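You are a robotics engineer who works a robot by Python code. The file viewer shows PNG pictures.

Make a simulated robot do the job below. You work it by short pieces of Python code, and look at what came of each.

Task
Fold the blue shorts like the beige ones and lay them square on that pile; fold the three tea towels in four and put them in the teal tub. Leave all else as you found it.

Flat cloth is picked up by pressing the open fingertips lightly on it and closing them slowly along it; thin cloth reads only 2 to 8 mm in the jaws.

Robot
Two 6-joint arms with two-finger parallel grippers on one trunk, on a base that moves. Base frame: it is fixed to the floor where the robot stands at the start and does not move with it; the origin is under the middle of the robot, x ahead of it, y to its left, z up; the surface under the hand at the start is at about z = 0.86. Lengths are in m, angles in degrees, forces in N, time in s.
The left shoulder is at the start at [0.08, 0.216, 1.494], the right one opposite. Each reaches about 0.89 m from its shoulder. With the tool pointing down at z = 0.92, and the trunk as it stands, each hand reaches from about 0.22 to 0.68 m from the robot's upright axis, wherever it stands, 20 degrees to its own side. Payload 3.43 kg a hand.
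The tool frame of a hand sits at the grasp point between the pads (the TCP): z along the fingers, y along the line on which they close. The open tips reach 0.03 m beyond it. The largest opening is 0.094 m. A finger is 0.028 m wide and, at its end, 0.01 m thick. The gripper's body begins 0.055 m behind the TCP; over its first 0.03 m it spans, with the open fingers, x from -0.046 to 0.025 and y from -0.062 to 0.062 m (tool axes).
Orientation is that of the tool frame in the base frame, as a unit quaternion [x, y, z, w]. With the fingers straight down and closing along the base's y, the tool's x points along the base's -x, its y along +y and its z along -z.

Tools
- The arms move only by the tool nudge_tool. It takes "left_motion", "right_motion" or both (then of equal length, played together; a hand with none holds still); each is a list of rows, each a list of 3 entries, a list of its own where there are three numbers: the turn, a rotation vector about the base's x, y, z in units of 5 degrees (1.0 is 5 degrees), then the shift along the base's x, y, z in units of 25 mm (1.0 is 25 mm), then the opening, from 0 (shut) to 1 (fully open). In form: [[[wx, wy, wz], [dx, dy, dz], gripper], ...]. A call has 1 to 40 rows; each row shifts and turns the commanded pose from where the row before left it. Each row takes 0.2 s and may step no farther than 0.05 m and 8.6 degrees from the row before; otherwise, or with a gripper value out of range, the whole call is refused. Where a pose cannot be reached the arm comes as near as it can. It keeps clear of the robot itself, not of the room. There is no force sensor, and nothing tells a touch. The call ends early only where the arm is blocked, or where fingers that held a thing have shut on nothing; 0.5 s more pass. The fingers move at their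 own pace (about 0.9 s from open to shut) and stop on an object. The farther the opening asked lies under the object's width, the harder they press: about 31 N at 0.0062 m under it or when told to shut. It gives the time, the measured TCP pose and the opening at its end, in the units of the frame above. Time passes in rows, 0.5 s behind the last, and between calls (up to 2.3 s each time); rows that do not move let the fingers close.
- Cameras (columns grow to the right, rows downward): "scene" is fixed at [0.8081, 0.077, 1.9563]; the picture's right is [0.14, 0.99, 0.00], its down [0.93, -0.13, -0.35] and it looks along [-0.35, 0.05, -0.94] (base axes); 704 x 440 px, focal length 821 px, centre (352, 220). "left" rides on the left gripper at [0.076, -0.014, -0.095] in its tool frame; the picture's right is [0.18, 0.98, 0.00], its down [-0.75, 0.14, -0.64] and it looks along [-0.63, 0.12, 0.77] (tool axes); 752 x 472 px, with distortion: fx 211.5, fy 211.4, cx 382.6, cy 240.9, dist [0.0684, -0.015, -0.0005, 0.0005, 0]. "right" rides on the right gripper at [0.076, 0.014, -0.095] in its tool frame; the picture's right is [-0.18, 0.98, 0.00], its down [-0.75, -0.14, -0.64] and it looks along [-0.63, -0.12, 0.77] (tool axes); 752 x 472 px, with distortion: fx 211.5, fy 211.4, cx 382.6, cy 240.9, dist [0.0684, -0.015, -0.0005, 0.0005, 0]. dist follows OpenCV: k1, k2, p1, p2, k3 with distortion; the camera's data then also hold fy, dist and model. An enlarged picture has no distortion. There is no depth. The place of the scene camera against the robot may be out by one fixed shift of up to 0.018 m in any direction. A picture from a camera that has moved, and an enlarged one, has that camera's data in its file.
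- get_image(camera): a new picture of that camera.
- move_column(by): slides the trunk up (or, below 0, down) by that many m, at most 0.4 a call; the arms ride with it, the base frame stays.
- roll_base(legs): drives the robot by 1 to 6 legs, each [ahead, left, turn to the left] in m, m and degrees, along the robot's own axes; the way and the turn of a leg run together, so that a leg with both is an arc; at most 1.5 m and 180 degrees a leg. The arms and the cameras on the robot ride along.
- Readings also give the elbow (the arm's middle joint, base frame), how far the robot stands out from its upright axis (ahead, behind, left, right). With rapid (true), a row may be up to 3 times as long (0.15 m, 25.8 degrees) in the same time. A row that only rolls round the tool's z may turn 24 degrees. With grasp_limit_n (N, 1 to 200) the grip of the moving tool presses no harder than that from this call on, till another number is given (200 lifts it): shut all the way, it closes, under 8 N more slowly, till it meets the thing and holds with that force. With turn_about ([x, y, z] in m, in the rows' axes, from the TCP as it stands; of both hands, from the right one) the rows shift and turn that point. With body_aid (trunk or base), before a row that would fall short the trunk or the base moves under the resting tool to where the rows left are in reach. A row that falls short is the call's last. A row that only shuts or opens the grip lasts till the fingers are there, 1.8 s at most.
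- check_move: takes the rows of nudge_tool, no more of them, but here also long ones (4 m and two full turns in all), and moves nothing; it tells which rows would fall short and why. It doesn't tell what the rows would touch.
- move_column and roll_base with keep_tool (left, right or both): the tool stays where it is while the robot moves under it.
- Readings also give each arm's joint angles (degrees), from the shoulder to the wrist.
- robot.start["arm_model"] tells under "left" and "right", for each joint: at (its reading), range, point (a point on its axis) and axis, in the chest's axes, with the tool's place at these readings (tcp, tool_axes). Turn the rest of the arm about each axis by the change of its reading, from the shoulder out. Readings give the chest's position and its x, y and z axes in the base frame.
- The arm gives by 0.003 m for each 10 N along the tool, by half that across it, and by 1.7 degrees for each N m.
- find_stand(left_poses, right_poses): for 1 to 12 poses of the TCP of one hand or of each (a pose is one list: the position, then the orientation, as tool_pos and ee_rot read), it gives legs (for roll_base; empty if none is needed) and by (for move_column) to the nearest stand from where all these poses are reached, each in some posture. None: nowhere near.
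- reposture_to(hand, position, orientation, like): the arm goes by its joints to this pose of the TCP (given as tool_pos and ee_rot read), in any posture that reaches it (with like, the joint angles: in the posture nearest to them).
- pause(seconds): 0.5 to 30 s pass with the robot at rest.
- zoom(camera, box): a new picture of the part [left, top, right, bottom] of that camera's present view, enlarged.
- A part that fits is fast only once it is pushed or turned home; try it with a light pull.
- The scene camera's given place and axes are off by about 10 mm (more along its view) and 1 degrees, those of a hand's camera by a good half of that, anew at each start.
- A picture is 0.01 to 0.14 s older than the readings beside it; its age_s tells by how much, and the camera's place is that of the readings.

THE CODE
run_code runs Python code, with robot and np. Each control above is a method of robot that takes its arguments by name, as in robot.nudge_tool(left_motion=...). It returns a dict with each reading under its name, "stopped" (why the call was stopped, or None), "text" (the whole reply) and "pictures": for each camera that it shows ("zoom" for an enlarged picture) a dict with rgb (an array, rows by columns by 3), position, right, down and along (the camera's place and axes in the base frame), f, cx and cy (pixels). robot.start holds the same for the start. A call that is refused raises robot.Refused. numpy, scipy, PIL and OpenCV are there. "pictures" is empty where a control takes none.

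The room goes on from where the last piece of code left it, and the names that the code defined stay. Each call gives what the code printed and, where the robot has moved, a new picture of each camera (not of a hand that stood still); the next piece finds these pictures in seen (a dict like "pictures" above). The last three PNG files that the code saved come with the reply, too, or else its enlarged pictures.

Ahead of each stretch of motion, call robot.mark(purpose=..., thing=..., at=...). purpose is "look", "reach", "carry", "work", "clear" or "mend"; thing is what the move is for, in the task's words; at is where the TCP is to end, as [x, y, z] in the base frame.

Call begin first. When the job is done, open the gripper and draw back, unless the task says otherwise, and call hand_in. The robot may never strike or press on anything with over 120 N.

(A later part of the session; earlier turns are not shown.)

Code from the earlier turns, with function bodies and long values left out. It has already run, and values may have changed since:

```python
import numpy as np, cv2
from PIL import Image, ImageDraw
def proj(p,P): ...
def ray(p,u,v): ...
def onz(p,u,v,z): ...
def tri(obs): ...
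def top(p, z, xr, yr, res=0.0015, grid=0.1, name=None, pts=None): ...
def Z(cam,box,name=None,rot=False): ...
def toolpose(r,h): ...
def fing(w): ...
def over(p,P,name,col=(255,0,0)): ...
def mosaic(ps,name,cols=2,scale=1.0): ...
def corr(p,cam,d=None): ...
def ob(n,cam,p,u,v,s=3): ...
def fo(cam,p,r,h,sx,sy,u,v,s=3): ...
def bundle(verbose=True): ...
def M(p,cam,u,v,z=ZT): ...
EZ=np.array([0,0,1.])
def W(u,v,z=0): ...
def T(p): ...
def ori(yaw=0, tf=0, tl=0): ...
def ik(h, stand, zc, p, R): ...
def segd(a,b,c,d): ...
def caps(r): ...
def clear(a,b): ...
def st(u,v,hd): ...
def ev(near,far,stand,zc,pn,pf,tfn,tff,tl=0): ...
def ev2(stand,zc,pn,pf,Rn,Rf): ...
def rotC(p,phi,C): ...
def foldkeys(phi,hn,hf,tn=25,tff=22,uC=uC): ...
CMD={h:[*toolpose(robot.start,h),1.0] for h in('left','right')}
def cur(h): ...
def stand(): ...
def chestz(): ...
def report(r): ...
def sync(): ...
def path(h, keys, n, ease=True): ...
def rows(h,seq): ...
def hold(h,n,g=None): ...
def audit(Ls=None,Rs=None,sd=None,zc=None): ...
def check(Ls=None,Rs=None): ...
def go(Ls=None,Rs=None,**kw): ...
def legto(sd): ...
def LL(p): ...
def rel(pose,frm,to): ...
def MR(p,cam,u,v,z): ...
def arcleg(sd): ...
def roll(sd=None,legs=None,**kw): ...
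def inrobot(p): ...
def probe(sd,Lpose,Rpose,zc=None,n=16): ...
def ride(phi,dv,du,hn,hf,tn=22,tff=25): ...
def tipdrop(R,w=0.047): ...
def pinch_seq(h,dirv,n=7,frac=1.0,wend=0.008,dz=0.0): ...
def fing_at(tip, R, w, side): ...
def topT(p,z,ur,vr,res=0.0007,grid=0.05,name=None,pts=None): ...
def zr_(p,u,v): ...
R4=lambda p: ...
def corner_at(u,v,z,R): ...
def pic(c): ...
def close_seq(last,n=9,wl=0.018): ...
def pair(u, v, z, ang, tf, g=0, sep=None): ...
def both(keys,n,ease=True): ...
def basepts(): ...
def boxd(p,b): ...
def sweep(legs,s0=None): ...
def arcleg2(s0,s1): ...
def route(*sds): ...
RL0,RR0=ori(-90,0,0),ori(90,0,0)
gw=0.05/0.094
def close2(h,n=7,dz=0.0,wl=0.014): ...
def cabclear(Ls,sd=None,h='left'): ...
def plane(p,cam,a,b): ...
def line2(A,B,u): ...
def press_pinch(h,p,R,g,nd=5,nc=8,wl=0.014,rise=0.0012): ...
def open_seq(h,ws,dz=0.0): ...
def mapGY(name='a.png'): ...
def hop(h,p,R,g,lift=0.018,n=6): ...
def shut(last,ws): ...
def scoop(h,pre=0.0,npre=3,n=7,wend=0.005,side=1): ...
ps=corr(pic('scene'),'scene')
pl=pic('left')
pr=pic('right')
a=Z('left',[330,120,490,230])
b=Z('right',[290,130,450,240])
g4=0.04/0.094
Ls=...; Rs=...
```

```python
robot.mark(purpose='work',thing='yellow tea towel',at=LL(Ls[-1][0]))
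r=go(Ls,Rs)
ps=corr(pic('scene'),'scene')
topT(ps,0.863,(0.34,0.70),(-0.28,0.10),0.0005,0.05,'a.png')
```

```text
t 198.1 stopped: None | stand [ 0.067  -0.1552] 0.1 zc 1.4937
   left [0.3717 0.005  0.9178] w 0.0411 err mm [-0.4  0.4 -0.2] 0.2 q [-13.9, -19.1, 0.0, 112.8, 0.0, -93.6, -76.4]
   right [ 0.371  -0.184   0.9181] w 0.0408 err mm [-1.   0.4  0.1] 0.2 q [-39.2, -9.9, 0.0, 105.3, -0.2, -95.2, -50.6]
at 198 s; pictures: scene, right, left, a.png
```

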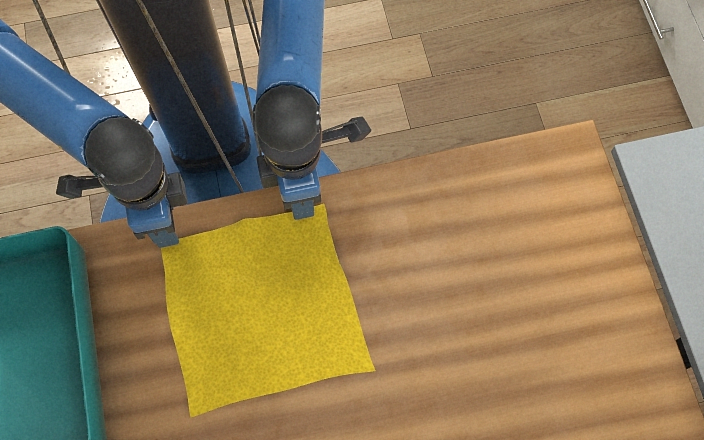

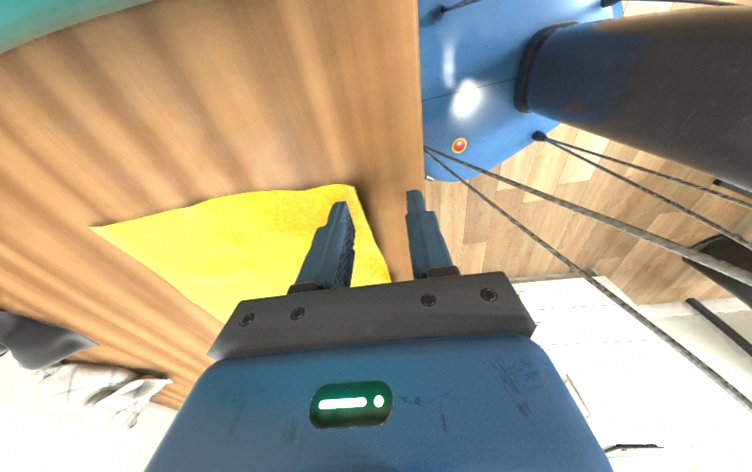

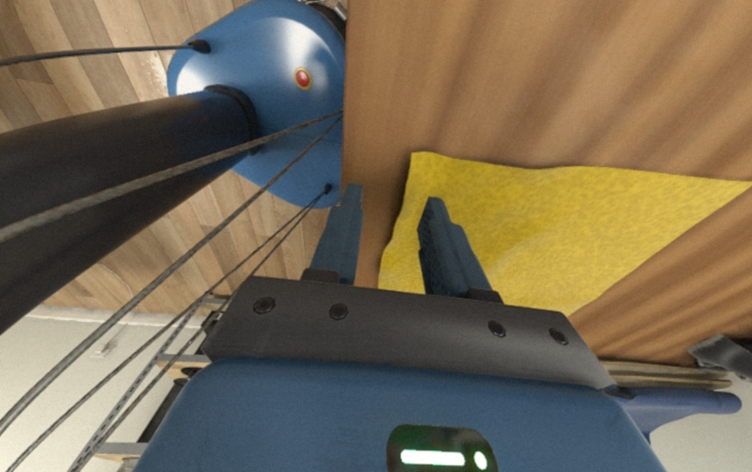

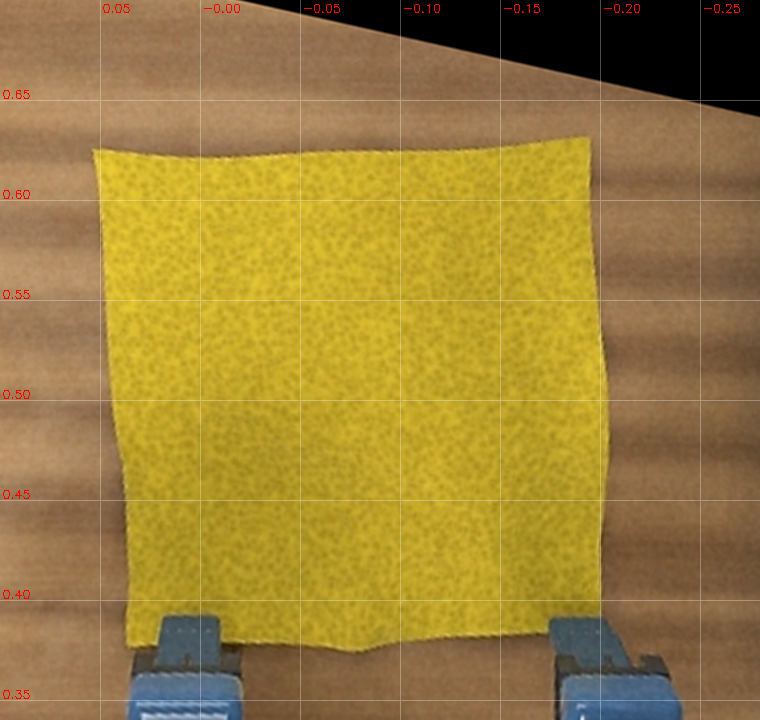

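```python
SEP=0.20; uc,vc,an=0.5045,-0.0795,2.0
Ls,Rs=both([(0.55,0.485,vc,0.892,an,0,gw),(0.82,uc,vc,0.872,an,0,gw),(1,uc,vc,0.8588,an,0,gw)],10)
def closing(last,w0,nc=8,wl=0.014,rise=0.0012,nz=4):
    p,R,g=last; ws=[w0]+list(np.linspace(w0,wl,nc+1)[1:])+[0]*nz
    return [(p+EZ*rise*(i+1)/len(ws),R,w/0.094) for i,w in enumerate(ws)]
Ls+=closing(Ls[-1],0.05); Rs+=closing(Rs[-1],0.05)
audit(Ls,Rs)
robot.mark(purpose='reach',thing='yellow tea towel',at=LL(Ls[-1][0]))
r=go(Ls,Rs)
a=Z('left',[290,110,530,260]); b=Z('right',[250,110,490,260]); mosaic([a,b],'a.png')
```

```text
margin L,R [18.9 19.1] at [3 1] clear 0.091 at 0 elbow z 1.13
   left max step 24.2 mm 0.5 deg
   right max step 25.6 mm 0.5 deg
t 209.5 stopped: None | stand [ 0.067  -0.1552] 0.1 zc 1.4938
   left [0.501  0.0207 0.8916] w 0.0023 err mm [-0.   0.3  1.6] 0.3 q [-6.8, 1.0, 0.0, 89.2, -0.3, -90.1, -81.5]
   right [ 0.5081 -0.1784  0.8916] w 0.0039 err mm [0.  1.  1.6] 0.4 q [-27.6, 9.4, 0.0, 79.0, -0.2, -88.3, -64.4]
at 210 s; pictures: scene, right, left, a.png
```

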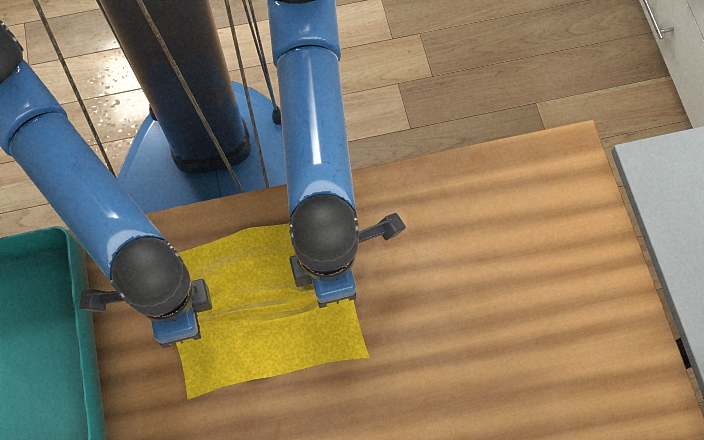

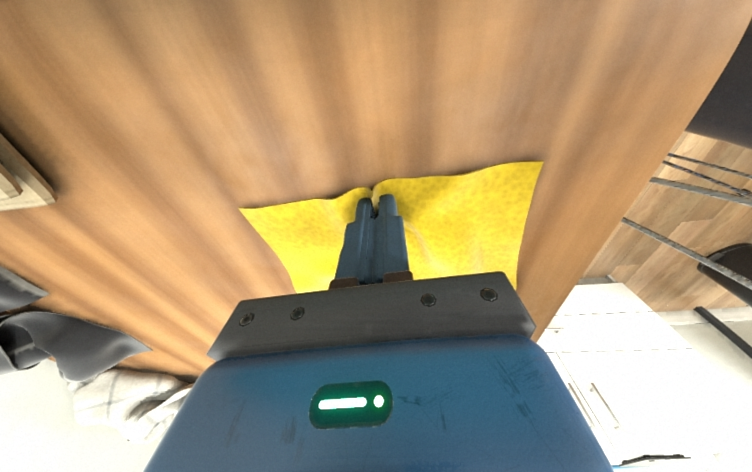

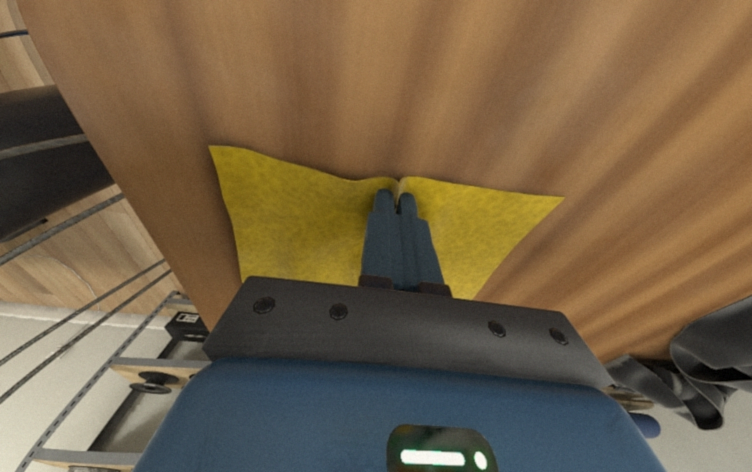

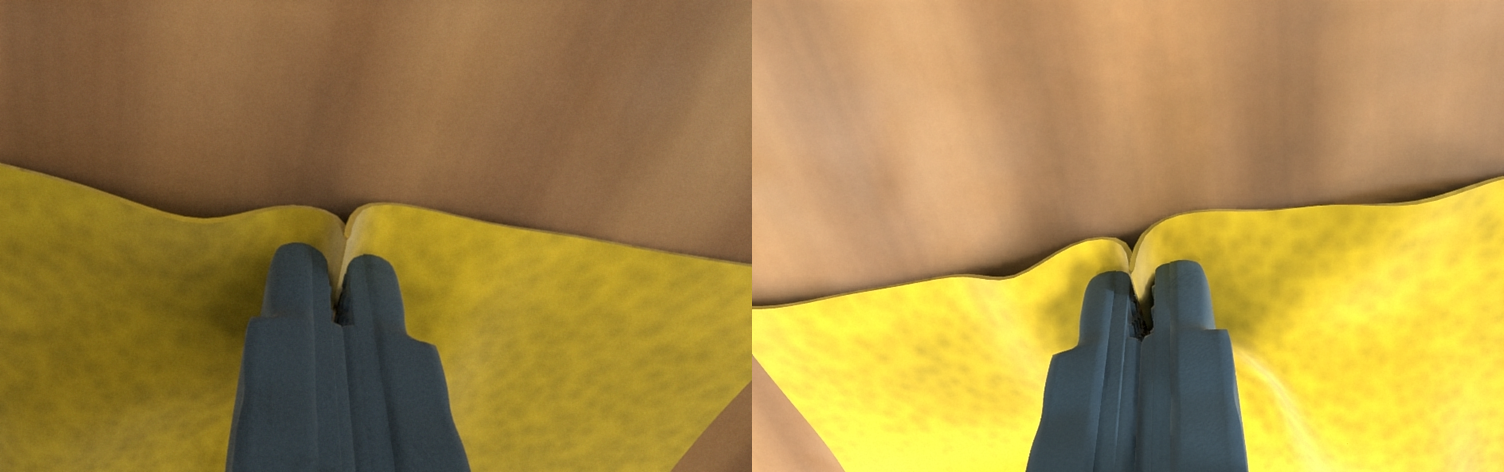

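```python
sd=stand(); zc=chestz()
def tst(u,v,z,an,tf,sd=sd):
    (pl,Rl,_),(pr,Rr,_)=pair(u,v,z,an,tf)
    a=ik('left',sd,zc,pl,Rl); b=ik('right',sd,zc,pr,Rr)
    return round(a['m'],1),round(b['m'],1),round(clear(a,b),3)
for an in (90,-90):
  for v0 in (-0.1,-0.05,0,0.05,0.1):
    s=np.sign(an)
    print(an,v0,tst(0.431,v0+s*0.115,0.98,an,0),tst(0.431,v0+s*0.06,0.93,an,20),tst(0.431,v0,0.872,an,38),tst(0.431,v0-s*0.03,0.92,an,30))
```

```text
90 -0.1 (np.float64(6.9), np.float64(17.0), np.float64(0.043)) (np.float64(2.0), np.float64(25.1), np.float64(0.01)) (np.float64(-0.3), np.float64(1.0), np.float64(-0.018)) (np.float64(-5.3), np.float64(9.3), np.float64(-0.037))
90 -0.05 (np.float64(7.3), np.float64(23.0), np.float64(0.051)) (np.float64(5.7), np.float64(29.2), np.float64(0.024)) (np.float64(1.0), np.float64(5.6), np.float64(-0.001)) (np.float64(-4.2), np.float64(14.7), np.float64(-0.015))
90 0 (np.float64(6.7), np.float64(1.3), np.float64(0.061)) (np.float64(10.6), np.float64(32.4), np.float64(0.037)) (np.float64(3.8), np.float64(9.4), np.float64(0.015)) (np.float64(-1.7), np.float64(19.4), np.float64(0.002))
90 0.05 (np.float64(5.5), np.float64(-23.2), np.float64(0.07)) (np.float64(16.2), np.float64(22.6), np.float64(0.048)) (np.float64(8.3), np.float64(12.0), np.float64(0.031)) (np.float64(2.3), np.float64(23.4), np.float64(0.018))
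90 0.1 (np.float64(4.1), np.float64(-27.0), np.float64(0.072)) (np.float64(21.5), np.float64(-20.0), np.float64(0.066)) (np.float64(14.6), np.float64(12.2), np.float64(0.048)) (np.float64(7.9), np.float64(26.4), np.float64(0.032))
-90 -0.1 (np.float64(9.5), np.float64(4.1), np.float64(0.017)) (np.float64(13.6), np.float64(-1.9), np.float64(-0.03)) (np.float64(-4.9), np.float64(2.9), np.float64(-0.049)) (np.float64(-4.1), np.float64(-2.8), np.float64(-0.09))
-90 -0.05 (np.float64(7.5), np.float64(3.2), np.float64(0.002)) (np.float64(7.4), np.float64(-1.6), np.float64(-0.053)) (np.float64(0.9), np.float64(9.1), np.float64(-0.058)) (np.float64(-5.5), np.float64(1.2), np.float64(-0.079))
-90 0 (np.float64(6.1), np.float64(2.9), np.float64(-0.016)) (np.float64(0.8), np.float64(-0.2), np.float64(-0.077)) (np.float64(6.8), np.float64(-21.6), np.float64(-0.084)) (np.float64(1.0), np.float64(8.8), np.float64(-0.08))
-90 0.05 (np.float64(5.2), np.float64(3.5), np.float64(-0.037)) (np.float64(-6.1), np.float64(2.7), np.float64(-0.097)) (np.float64(12.7), np.float64(-25.4), np.float64(-0.088)) (np.float64(7.4), np.float64(-21.9), np.float64(-0.066))
-90 0.1 (np.float64(3.1), np.float64(5.0), np.float64(-0.061)) (np.float64(-2.9), np.float64(7.6), np.float64(-0.077)) (np.float64(18.1), np.float64(-29.3), np.float64(-0.09)) (np.float64(10.1), np.float64(-26.0), np.float64(-0.06))
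at 210 s; pictures: none, as the robot has not moved
```

```python
Ls,Rs=both([(0.22,0.503,-0.072,0.962,7,0),(0.32,0.495,-0.03,0.984,24,2),(0.56,0.460,0.112,0.982,70,6),(0.66,0.450,0.103,0.96,77,13),(1,0.433,0.012,0.872,90,38)],32)
audit(Ls,Rs); check(Ls,Rs)
sd=stand(); zc=chestz()
print([ (int(ik('left',sd,zc,*l[:2])['m']),int(ik('right',sd,zc,*r_[:2])['m'])) for l,r_ in zip(Ls,Rs)])
print(ik('left',sd,zc,*Ls[-1][:2])['q'].round(0),ik('right',sd,zc,*Rs[-1][:2])['q'].round(0))
```

```text
margin L,R [3.9 8. ] at [10  9] clear 0.019 at 31 elbow z 1.13
   left max step 24.1 mm 8.6 deg
   right max step 42.1 mm 8.6 deg
every row is in reach
[(23, 24), (20, 22), (18, 20), (16, 18), (13, 15), (11, 13), (9, 11), (7, 9), (5, 8), (4, 8), (3, 8), (4, 10), (4, 12), (5, 16), (6, 20), (7, 24), (8, 26), (9, 26), (12, 29), (15, 30), (16, 31), (16, 32), (16, 33), (15, 34), (13, 34), (12, 30), (10, 26), (9, 22), (7, 19), (6, 15), (5, 12), (4, 9)]
[ -46.  -12.    0.   96.  -27. -110.   43.] [ -32.   19.    0.   59.   37.  -61. -162.]
at 210 s; pictures: scene
```

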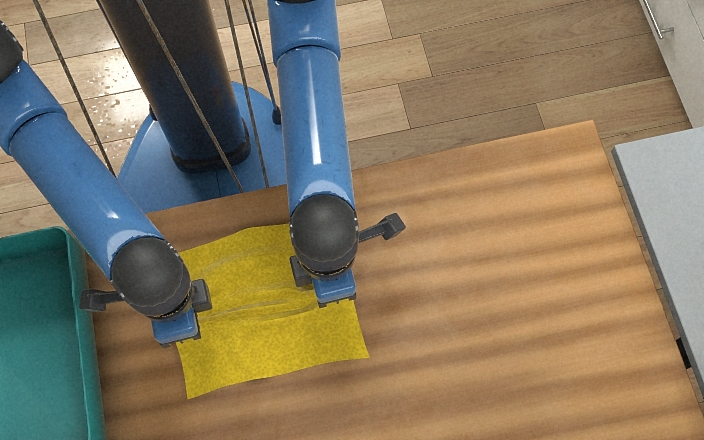

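```python
Ls,Rs=both([(0.22,0.503,-0.072,0.962,7,0),(0.32,0.495,-0.03,0.984,24,2),(0.57,0.460,0.112,0.982,70,6),(0.67,0.450,0.103,0.96,77,13),(1,0.432,0.012,0.872,90,38)],38)
audit(Ls,Rs)
robot.mark(purpose='work',thing='yellow tea towel',at=LL(Ls[-1][0]))
r=go(Ls,Rs)
ps=corr(pic('scene'),'scene')
topT(ps,0.864,(0.27,0.62),(-0.12,0.25),0.0005,0.05,'a.png')
```

```text
margin L,R [3.9 8.1] at [12 11] clear 0.019 at 37 elbow z 1.13
   left max step 19.7 mm 7.0 deg
   right max step 34.5 mm 7.0 deg
t 217.5 stopped: None | stand [ 0.0671 -0.1552] 0.1 zc 1.4937
   left [ 0.3324 -0.0061  0.8957] w 0.0026 err mm [0.4 0.4 0.1] 0.2 q [-45.6, -12.2, 0.0, 95.4, -27.2, -110.0, 42.1]
   right [ 0.5321 -0.0063  0.8949] w 0.0026 err mm [ 0.1  0.2 -0.7] 0.3 q [-31.4, 19.1, 0.0, 58.1, 36.7, -60.6, -162.0]
at 218 s; pictures: scene, right, left, a.png
```

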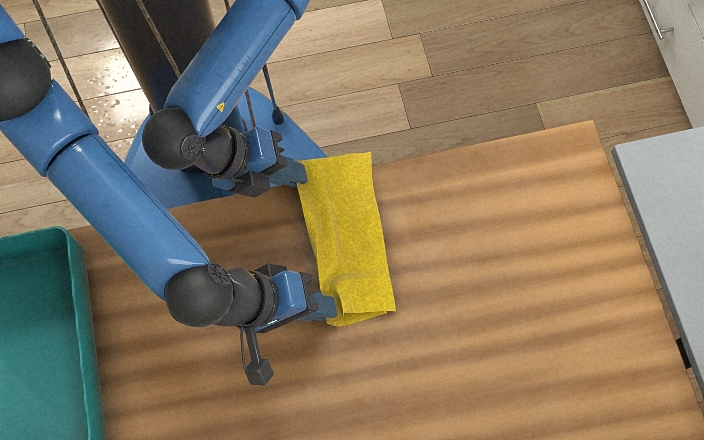

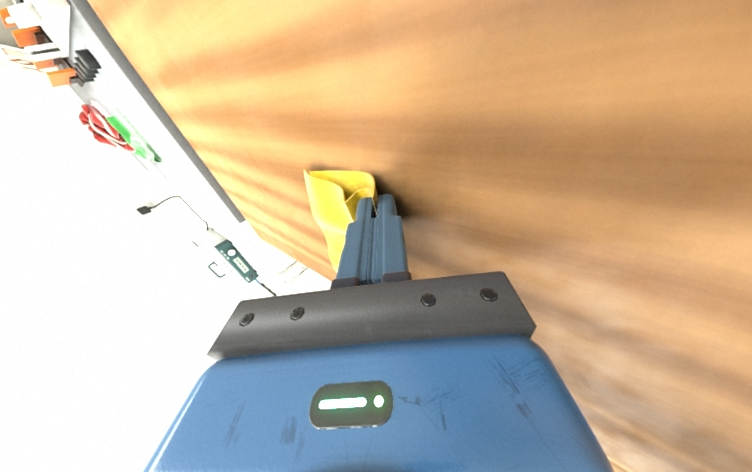

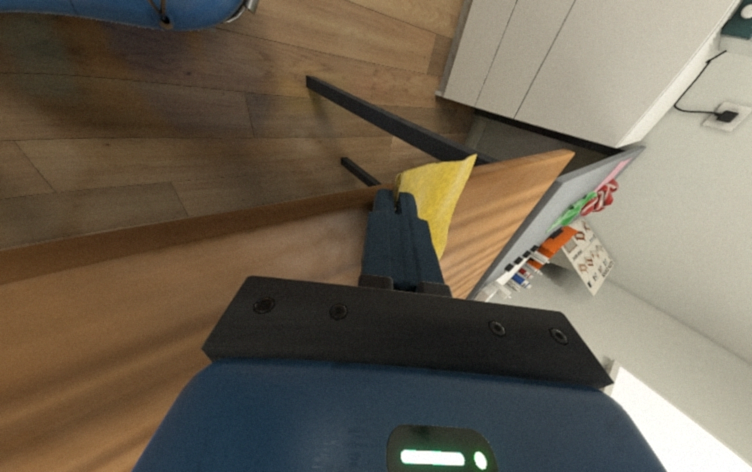

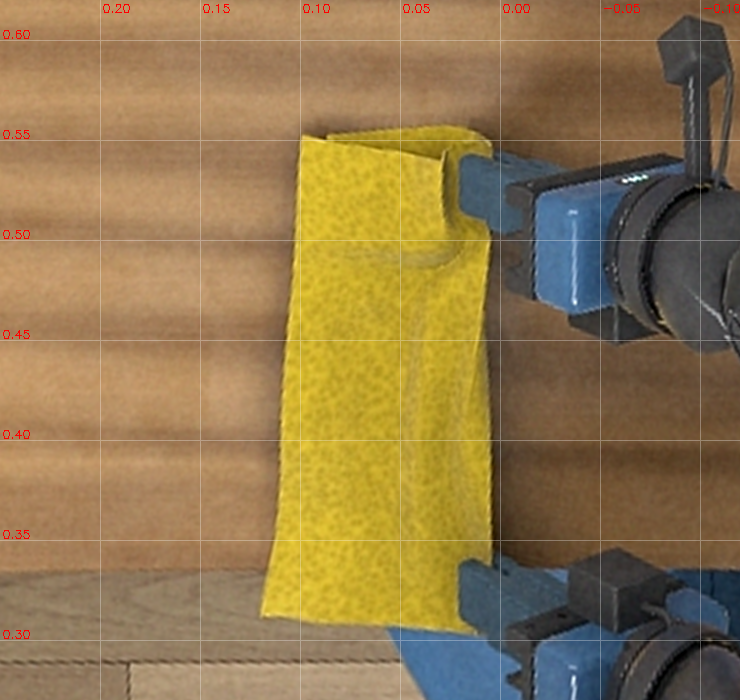

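```python
a=Z('left',[350,120,510,230]); b=Z('right',[270,140,430,250])
mosaic([a,b],'a.png')
c=Z('scene',[250,140,450,340],'b.png',rot=True)
```

```text
at 218 s; pictures: a.png, b.png
```

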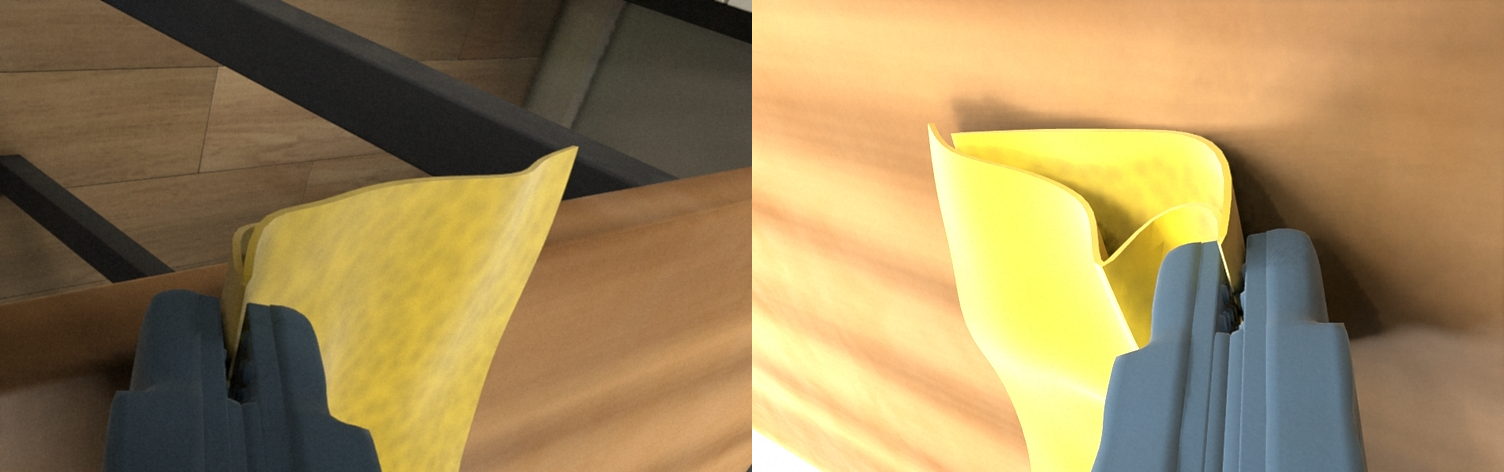

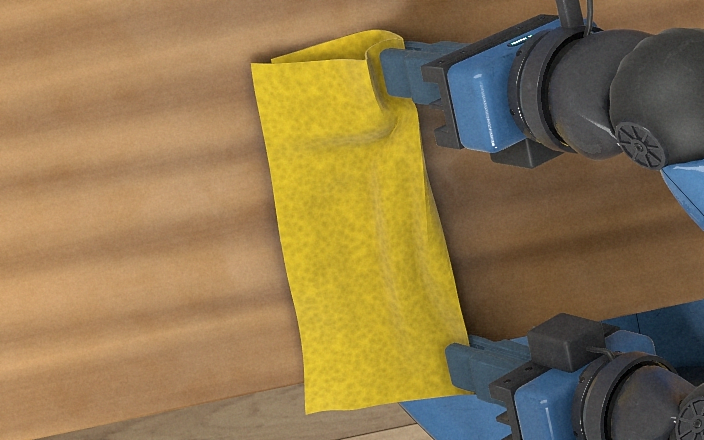

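```python
g24=0.024/0.094
L1_,R1_=both([(0.45,0.432,0.008,0.875,90,38,g24),(0.8,0.432,-0.012,0.880,90,35,g24),(1,0.432,-0.016,0.895,90,28,g24)],7,False)
sv={h:list(CMD[h]) for h in CMD}
CMD['left']=list(L1_[-1]); CMD['right']=list(R1_[-1])
L2_=path('left',[(0.3,W(0.335,0.03,0.955),ori(-15,8,12),g24),(1,W(0.36,0.24,0.955),ori(-90,5,0),gw)],14)
R2_=path('right',[(0.35,W(0.525,-0.03,0.955),ori(160,0,12),g24),(1,W(0.435,0.05,0.935),RR0,gw)],14)
CMD.update(sv)
Ls=L1_+L2_; Rs=R1_+R2_
audit(Ls,Rs); check(Ls,Rs)
```

```text
margin L,R [ 3.2 10.1] at [4 0] clear 0.01 at 5 elbow z 1.131
   left max step 25.9 mm 9.4 deg
   right max step 18.7 mm 9.4 deg
left hand would fall short: row 16, 17, 18, 19, 20, 21 (row 16: the arm would meet the robot's body; short by 0.003 m and 1.0 degrees; another posture of the arm reaches the last pose; with body_aid the robot looks for a place from which the rows are in reach)
at 218 s; pictures: scene
```

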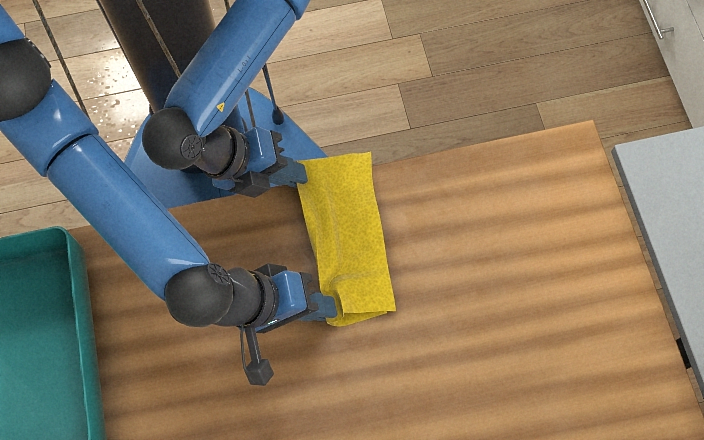

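```python
def chain(f):
    sv={h:list(CMD[h]) for h in CMD}
    try: return f()
    finally: CMD.update(sv)
def f():
    CMD['left']=list(L1_[-1]); CMD['right']=list(R1_[-1])
    L2_=path('left',[(0.28,W(0.325,0.035,0.955),ori(-12,8,12),g24),(0.65,W(0.315,0.19,0.96),ori(-50,8,0),gw),(1,W(0.345,0.27,0.955),ori(-85,5,0),gw)],16)
    R2_=path('right',[(0.35,W(0.53,-0.04,0.955),ori(155,0,12),g24),(0.7,W(0.49,0.0,0.95),ori(115,0,3),gw),(1,W(0.435,0.05,0.935),RR0,gw)],16)
    return L1_+L2_,R1_+R2_
Ls,Rs=chain(f)
audit(Ls,Rs); check(Ls,Rs)
print([round(clear(ik('left',sd,zc,*l[:2]),ik('right',sd,zc,*r_[:2])),3) for l,r_ in zip(Ls,Rs)])
```

```text
margin L,R [ 3.2 10.1] at [4 0] clear 0.01 at 5 elbow z 1.131
   left max step 37.3 mm 8.8 deg
   right max step 16.6 mm 10.0 deg
left hand would fall short: row 15, 16, 17, 18, 19, 20, 21, 22, 23 (row 15: the arm would meet the robot's body; short by 0.014 m and 3.0 degrees; another posture of the arm reaches the last pose; with body_aid the robot looks for a place from which the rows are in reach)
[np.float64(0.019), np.float64(0.018), np.float64(0.017), np.float64(0.015), np.float64(0.011), np.float64(0.01), np.float64(0.011), np.float64(0.022), np.float64(0.038), np.float64(0.057), np.float64(0.08), np.float64(0.104), np.float64(0.13), np.float64(0.161), np.float64(0.174), np.float64(0.182), np.float64(0.183), np.float64(0.178), np.float64(0.171), np.float64(0.164), np.float64(0.153), np.float64(0.138), np.float64(0.126)]
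at 218 s; pictures: scene
```

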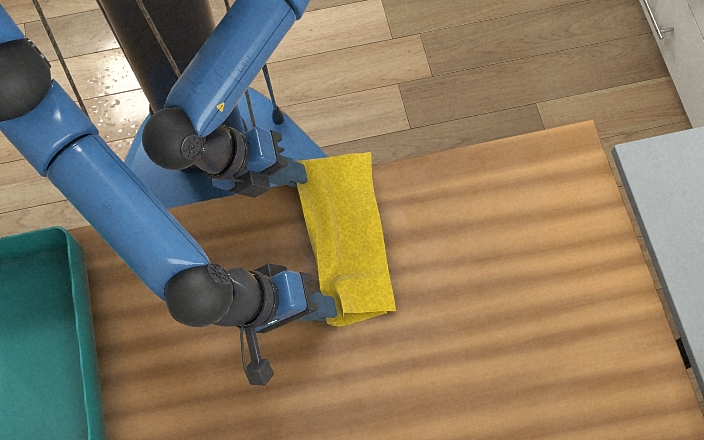

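```python
def f():
    CMD['left']=list(L1_[-1]); CMD['right']=list(R1_[-1])
    L2_=path('left',[(0.28,W(0.345,0.03,0.955),ori(-12,4,12),g24),(0.65,W(0.385,0.17,0.965),ori(-50,2,0),gw),(1,W(0.385,0.28,0.955),ori(-85,0,0),gw)],18)
    R2_=path('right',[(0.35,W(0.535,-0.04,0.955),ori(155,0,12),g24),(0.7,W(0.50,-0.01,0.95),ori(118,0,3),gw),(1,W(0.435,0.05,0.935),RR0,gw)],18)
    return L1_+L2_,R1_+R2_
Ls,Rs=chain(f)
audit(Ls,Rs); check(Ls,Rs)
```

```text
margin L,R [ 3.2 10.1] at [4 0] clear 0.01 at 5 elbow z 1.13
   left max step 30.2 mm 8.2 deg
   right max step 16.7 mm 8.1 deg
every row is in reach
at 218 s; pictures: scene
```

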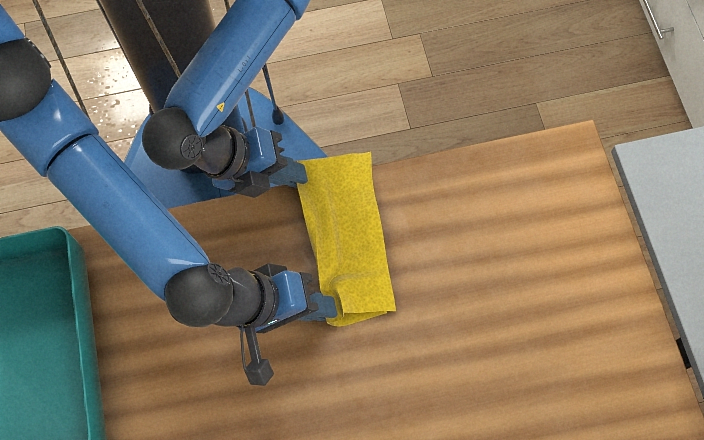

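```python
robot.mark(purpose='clear',thing='yellow tea towel',at=LL(Rs[-1][0]))
r=go(Ls,Rs)
ps=corr(pic('scene'),'scene')
topT(ps,0.864,(0.27,0.62),(-0.12,0.25),0.0005,0.05,'a.png')
pl=corr(pic('left'),'left'); topT(pl,0.864,(0.27,0.62),(-0.12,0.25),0.0005,0.05,'b.png')
pr=corr(pic('right'),'right'); topT(pr,0.864,(0.27,0.62),(-0.12,0.25),0.0005,0.05,'c.png')
```

```text
t 223.5 stopped: None | stand [ 0.067  -0.1552] 0.1 zc 1.4937
   left [0.3852 0.2816 0.9546] w 0.0491 err mm [ 0.1  1.6 -0.4] 0.3 q [42.0, -4.4, 0.0, 106.5, 0.0, -101.9, -126.9]
   right [0.4351 0.0511 0.9349] w 0.0499 err mm [-0.   1.1 -0.1] 0.1 q [-55.2, 26.7, 0.0, 61.6, -0.2, -88.3, -34.6]
at 224 s; pictures: scene, right, left, a.png, b.png, c.png
```

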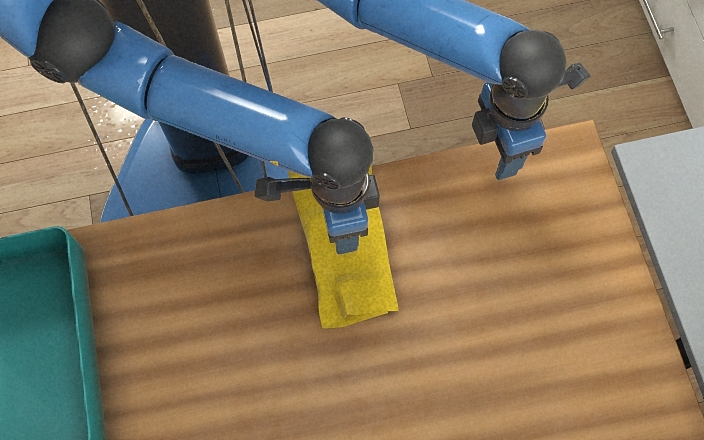

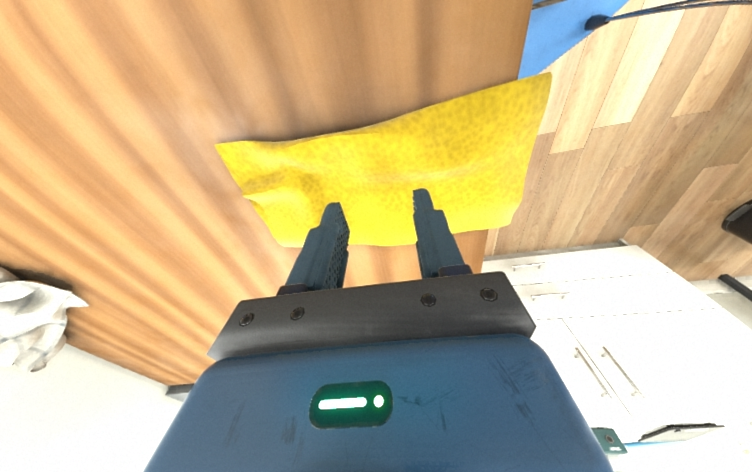

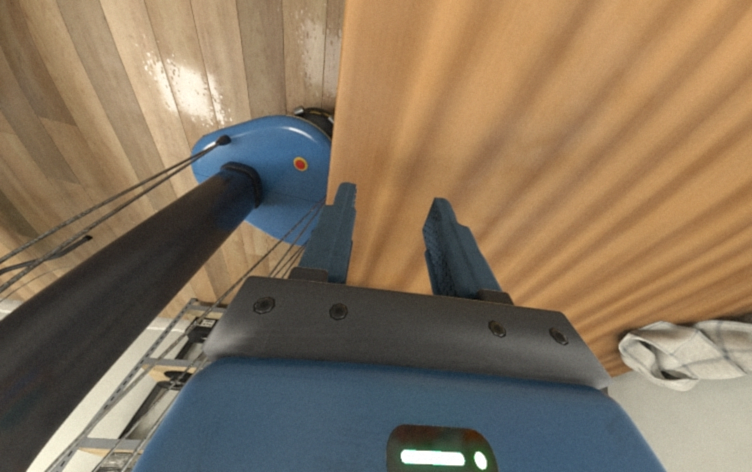

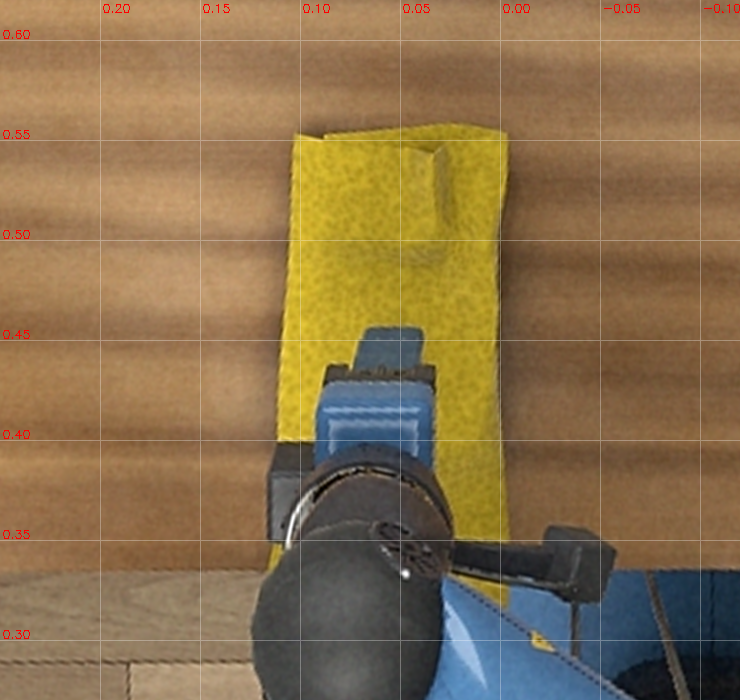

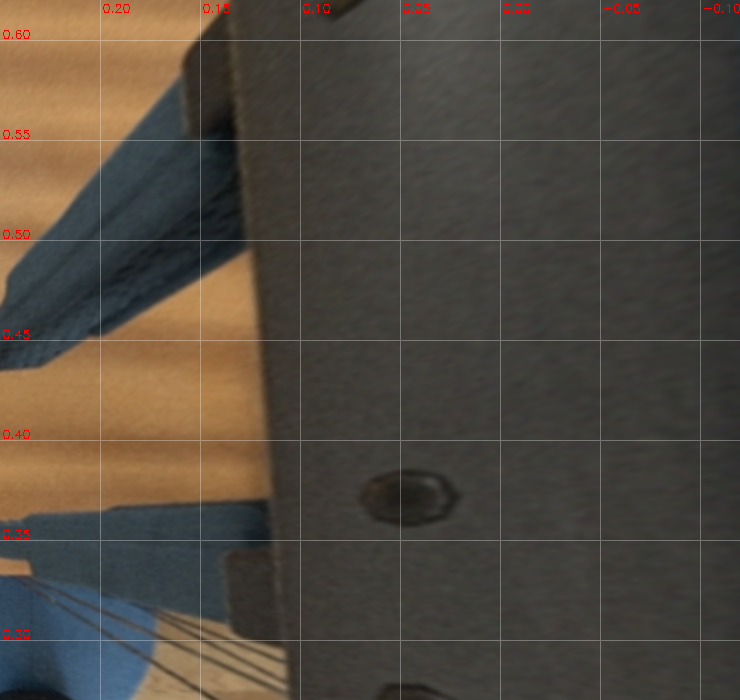

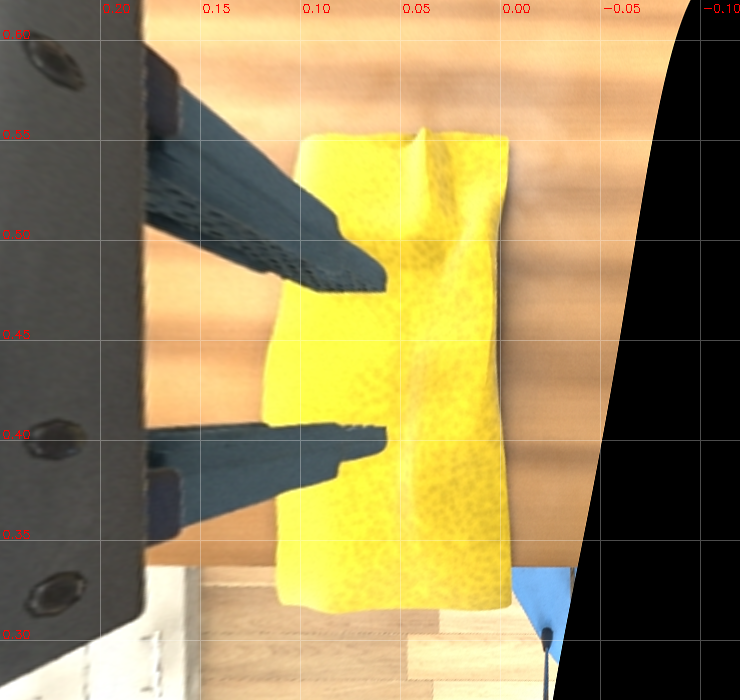

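```python
g6=0.06/0.094
pc=W(0.431,0.052,0.8595+0.03)
Rs=path('right',[(0.7,pc+EZ*0.009,RR0,g6),(1,pc,RR0,g6)],6)
Rs+=shut(Rs[-1],[0.06,0.056,0.052,0.048,0.044])
robot.mark(purpose='reach',thing='yellow tea towel',at=LL(pc))
z0=corr(Z('scene',[280,240,440,340]),'scene')
r=go(None,Rs)
z1=corr(Z('scene',[280,240,440,340]),'scene')
A=topT(z0,0.863,(0.47,0.58),(-0.02,0.13),0.0002,0.01); B=topT(z1,0.863,(0.47,0.58),(-0.02,0.13),0.0002,0.01)
Image.fromarray(np.hstack([A,B])).save('a.png')
b=Z('right',[160,60,600,300],'b.png')
```

```text
t 226.4 stopped: None | stand [ 0.0671 -0.1552] 0.1 zc 1.4938
   left [0.3849 0.2808 0.9547] w 0.0491 err mm [-0.1  0.8 -0.3] 0.3 q [41.9, -4.4, 0.0, 106.5, -0.1, -101.9, -126.8]
   right [0.4313 0.0541 0.8922] w 0.0429 err mm [0.1 2.1 2.7] 0.5 q [-55.8, 28.7, 0.0, 50.3, -0.3, -78.7, -33.8]
at 226 s; pictures: scene, right, a.png, b.png
```

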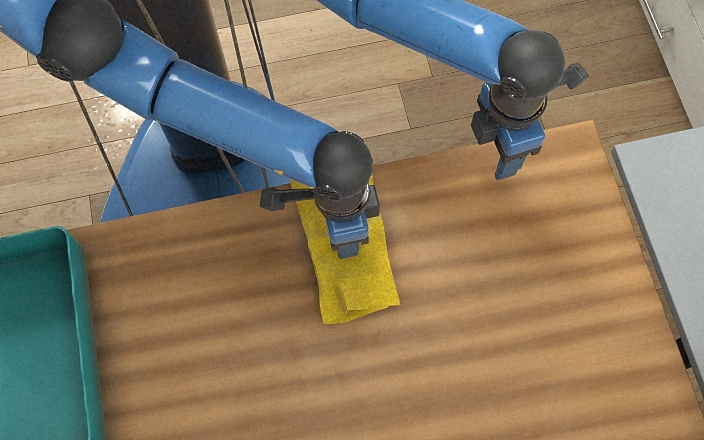

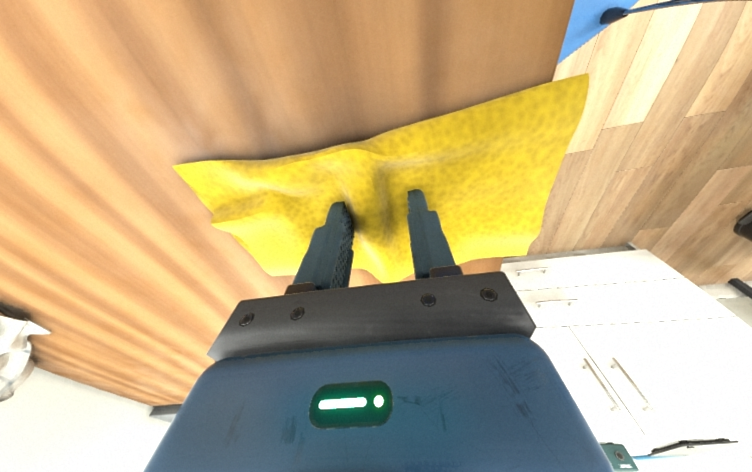

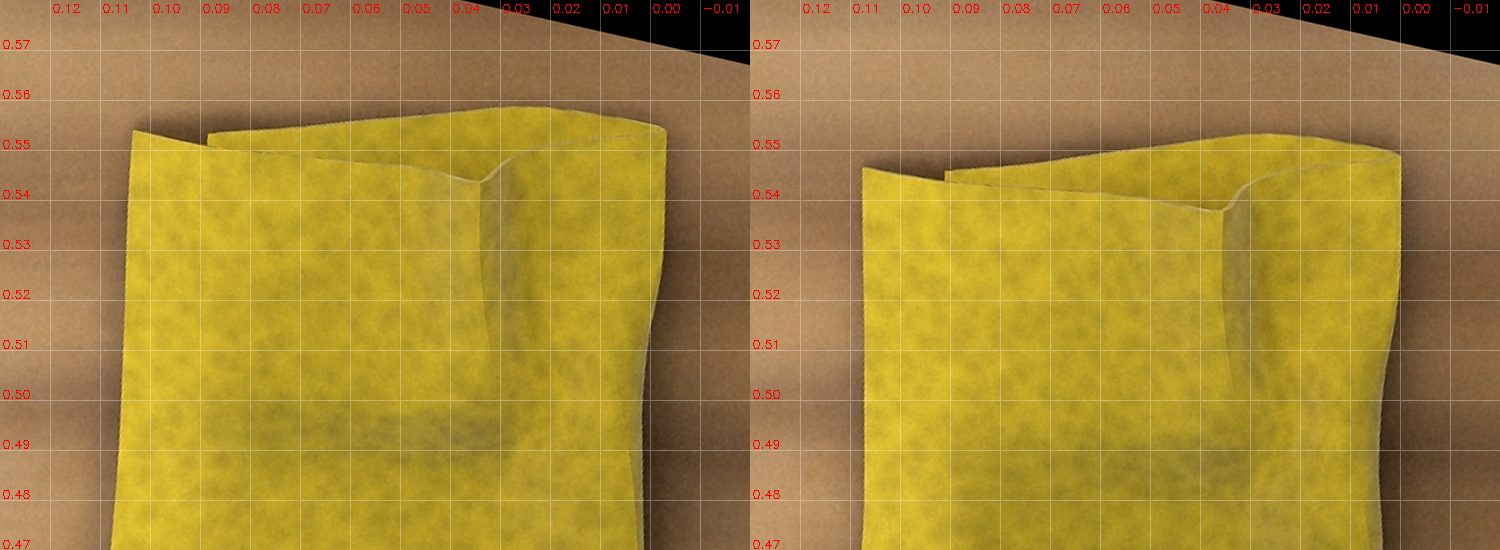

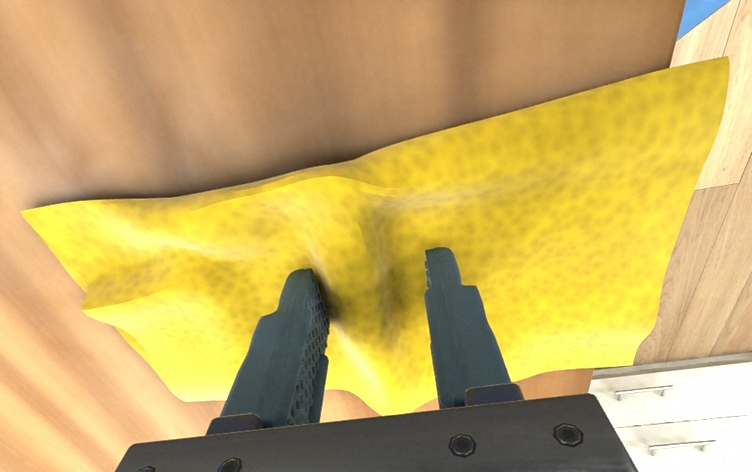

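```python
Rs=closing(CMD['right'],0.044,nc=7,wl=0.016,rise=0.0012)[1:]
robot.mark(purpose='reach',thing='yellow tea towel',at=LL(Rs[-1][0]))
r=go(None,Rs)
z1=corr(Z('scene',[280,220,440,320]),'scene')
B=topT(z1,0.863,(0.45,0.56),(-0.02,0.13),0.0002,0.01,'a.png')
b=Z('right',[160,60,600,300],'b.png')
```

```text
t 235.0 stopped: None | stand [ 0.067  -0.1552] 0.1 zc 1.4938
   left [0.3844 0.2806 0.9549] w 0.0491 err mm [-0.6  0.6 -0.1] 0.3 q [41.9, -4.5, 0.0, 106.6, -0.1, -101.9, -126.8]
   right [0.4317 0.0545 0.8935] w 0.0083 err mm [0.4 2.6 2.8] 0.4 q [-55.6, 29.2, 0.0, 49.8, 0.2, -79.1, -34.6]
at 235 s; pictures: scene, right, a.png, b.png
```

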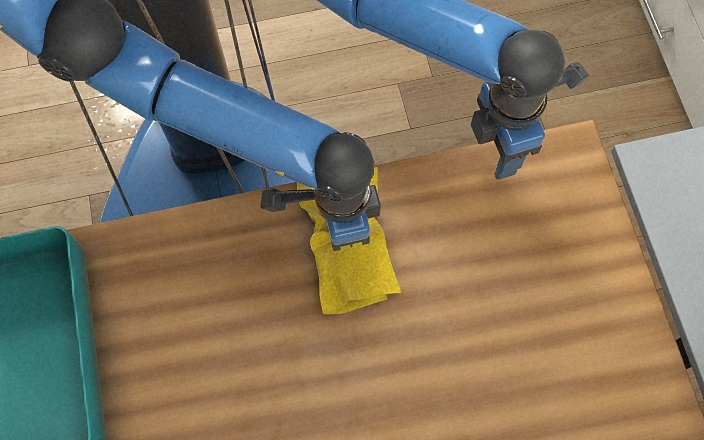

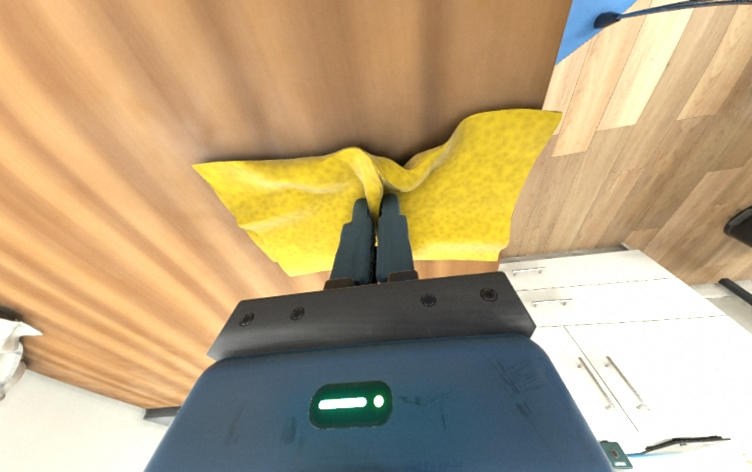

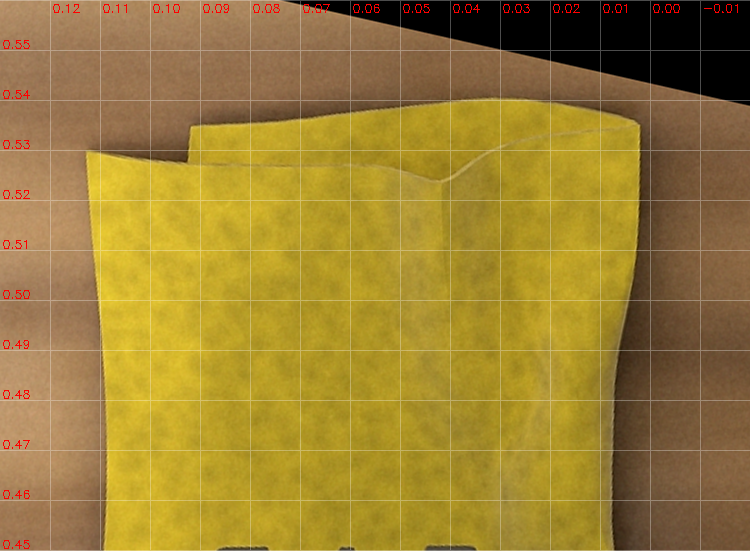

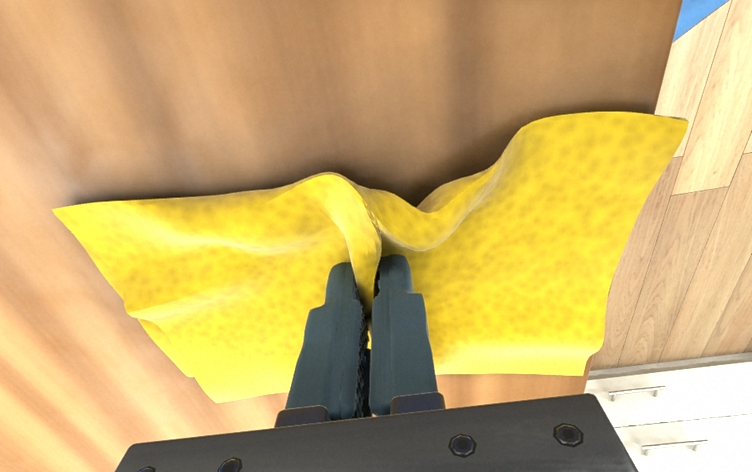

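```python
Rs=path('right',[(0.6,W(0.432,0.05,0.975),RR0,0),(1,W(0.445,0.02,1.03),ori(90,3,0),0)],12)
audit(None,Rs)
robot.mark(purpose='work',thing='yellow tea towel',at=LL(Rs[-1][0]))
r=go(None,Rs)
b=Z('right',[240,100,520,280],'b.png')
c=Z('scene',[230,170,430,300],'a.png',rot=True)
```

```text
margin L,R [12.9  8.9] at [ 0 11] clear 0.1 at 3 elbow z 1.13
   right max step 14.7 mm 0.8 deg
t 237.9 stopped: None | stand [ 0.067  -0.1552] 0.1 zc 1.4937
   left [0.3848 0.2807 0.9548] w 0.0491 err mm [-0.2  0.7 -0.2] 0.3 q [41.9, -4.5, 0.0, 106.6, -0.1, -102.0, -126.8]
   right [0.4448 0.0204 1.0298] w 0.0055 err mm [-0.2  0.4 -0.2] 0.1 q [-53.2, 22.5, 0.0, 85.3, -2.5, -105.9, -37.3]
at 239 s; pictures: scene, right, b.png, a.png
```

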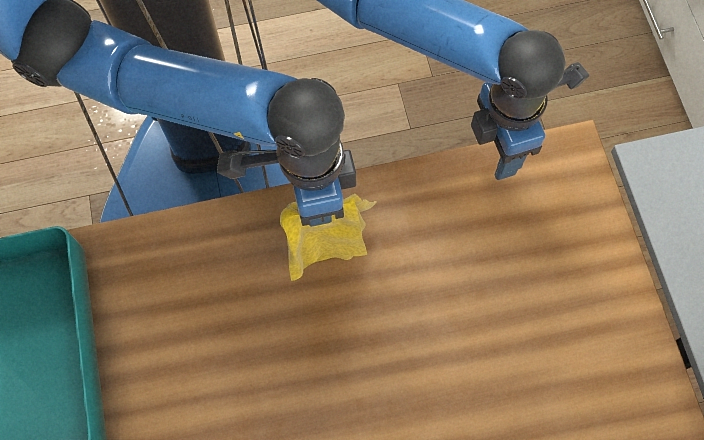

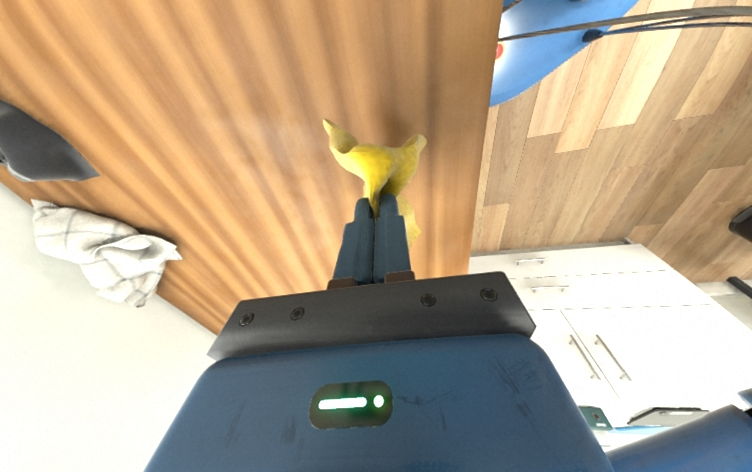

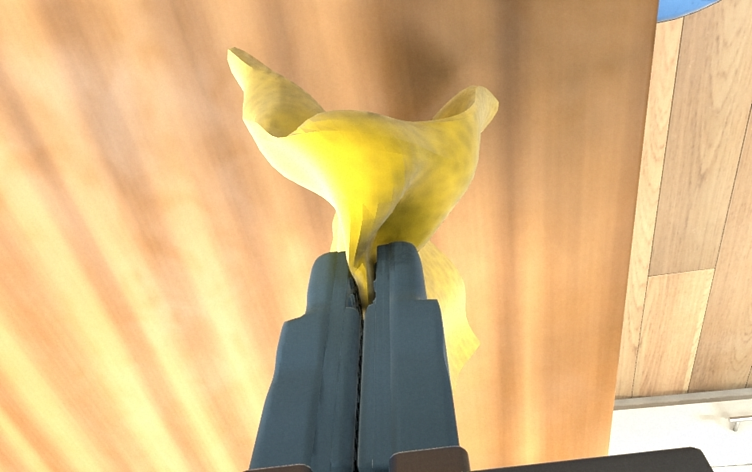

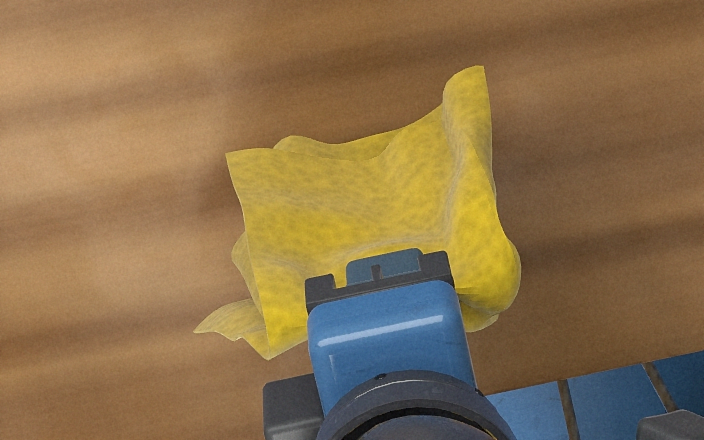

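```python
Rs=path('right',[(0.3,W(0.53,-0.11,1.085),ori(90,10,0),0),(0.65,W(0.63,-0.29,1.10),ori(90,12,0),0),(1,W(0.69,-0.412,1.09),ori(90,12,0),0)],20)
audit(None,Rs); check(None,Rs)
robot.mark(purpose='carry',thing='yellow tea towel',at=LL(Rs[-1][0]))
r=go(None,Rs)
pr=corr(pic('right'),'right'); topT(pr,0.936,(0.30,0.80),(-0.58,-0.24),0.0007,0.05,'a.png')
topT(pr,0.863,(0.30,0.80),(-0.58,-0.24),0.0007,0.05,'b.png')
```

```text
margin L,R [12.9  2.8] at [0 6] clear 0.128 at 0 elbow z 1.13
   right max step 39.3 mm 1.2 deg
every row is in reach
t 243.1 stopped: None | stand [ 0.067  -0.1552] 0.1 zc 1.4937
   left [0.385  0.2806 0.9547] w 0.0491 err mm [-0.   0.6 -0.3] 0.3 q [41.9, -4.5, 0.0, 106.6, -0.1, -101.9, -126.8]
   right [ 0.6898 -0.412   1.0893] w 0.0039 err mm [-0.2  0.  -0.7] 0.1 q [4.9, 27.7, 0.0, 87.3, 1.0, -102.9, -94.3]
at 244 s; pictures: scene, right, a.png, b.png
```

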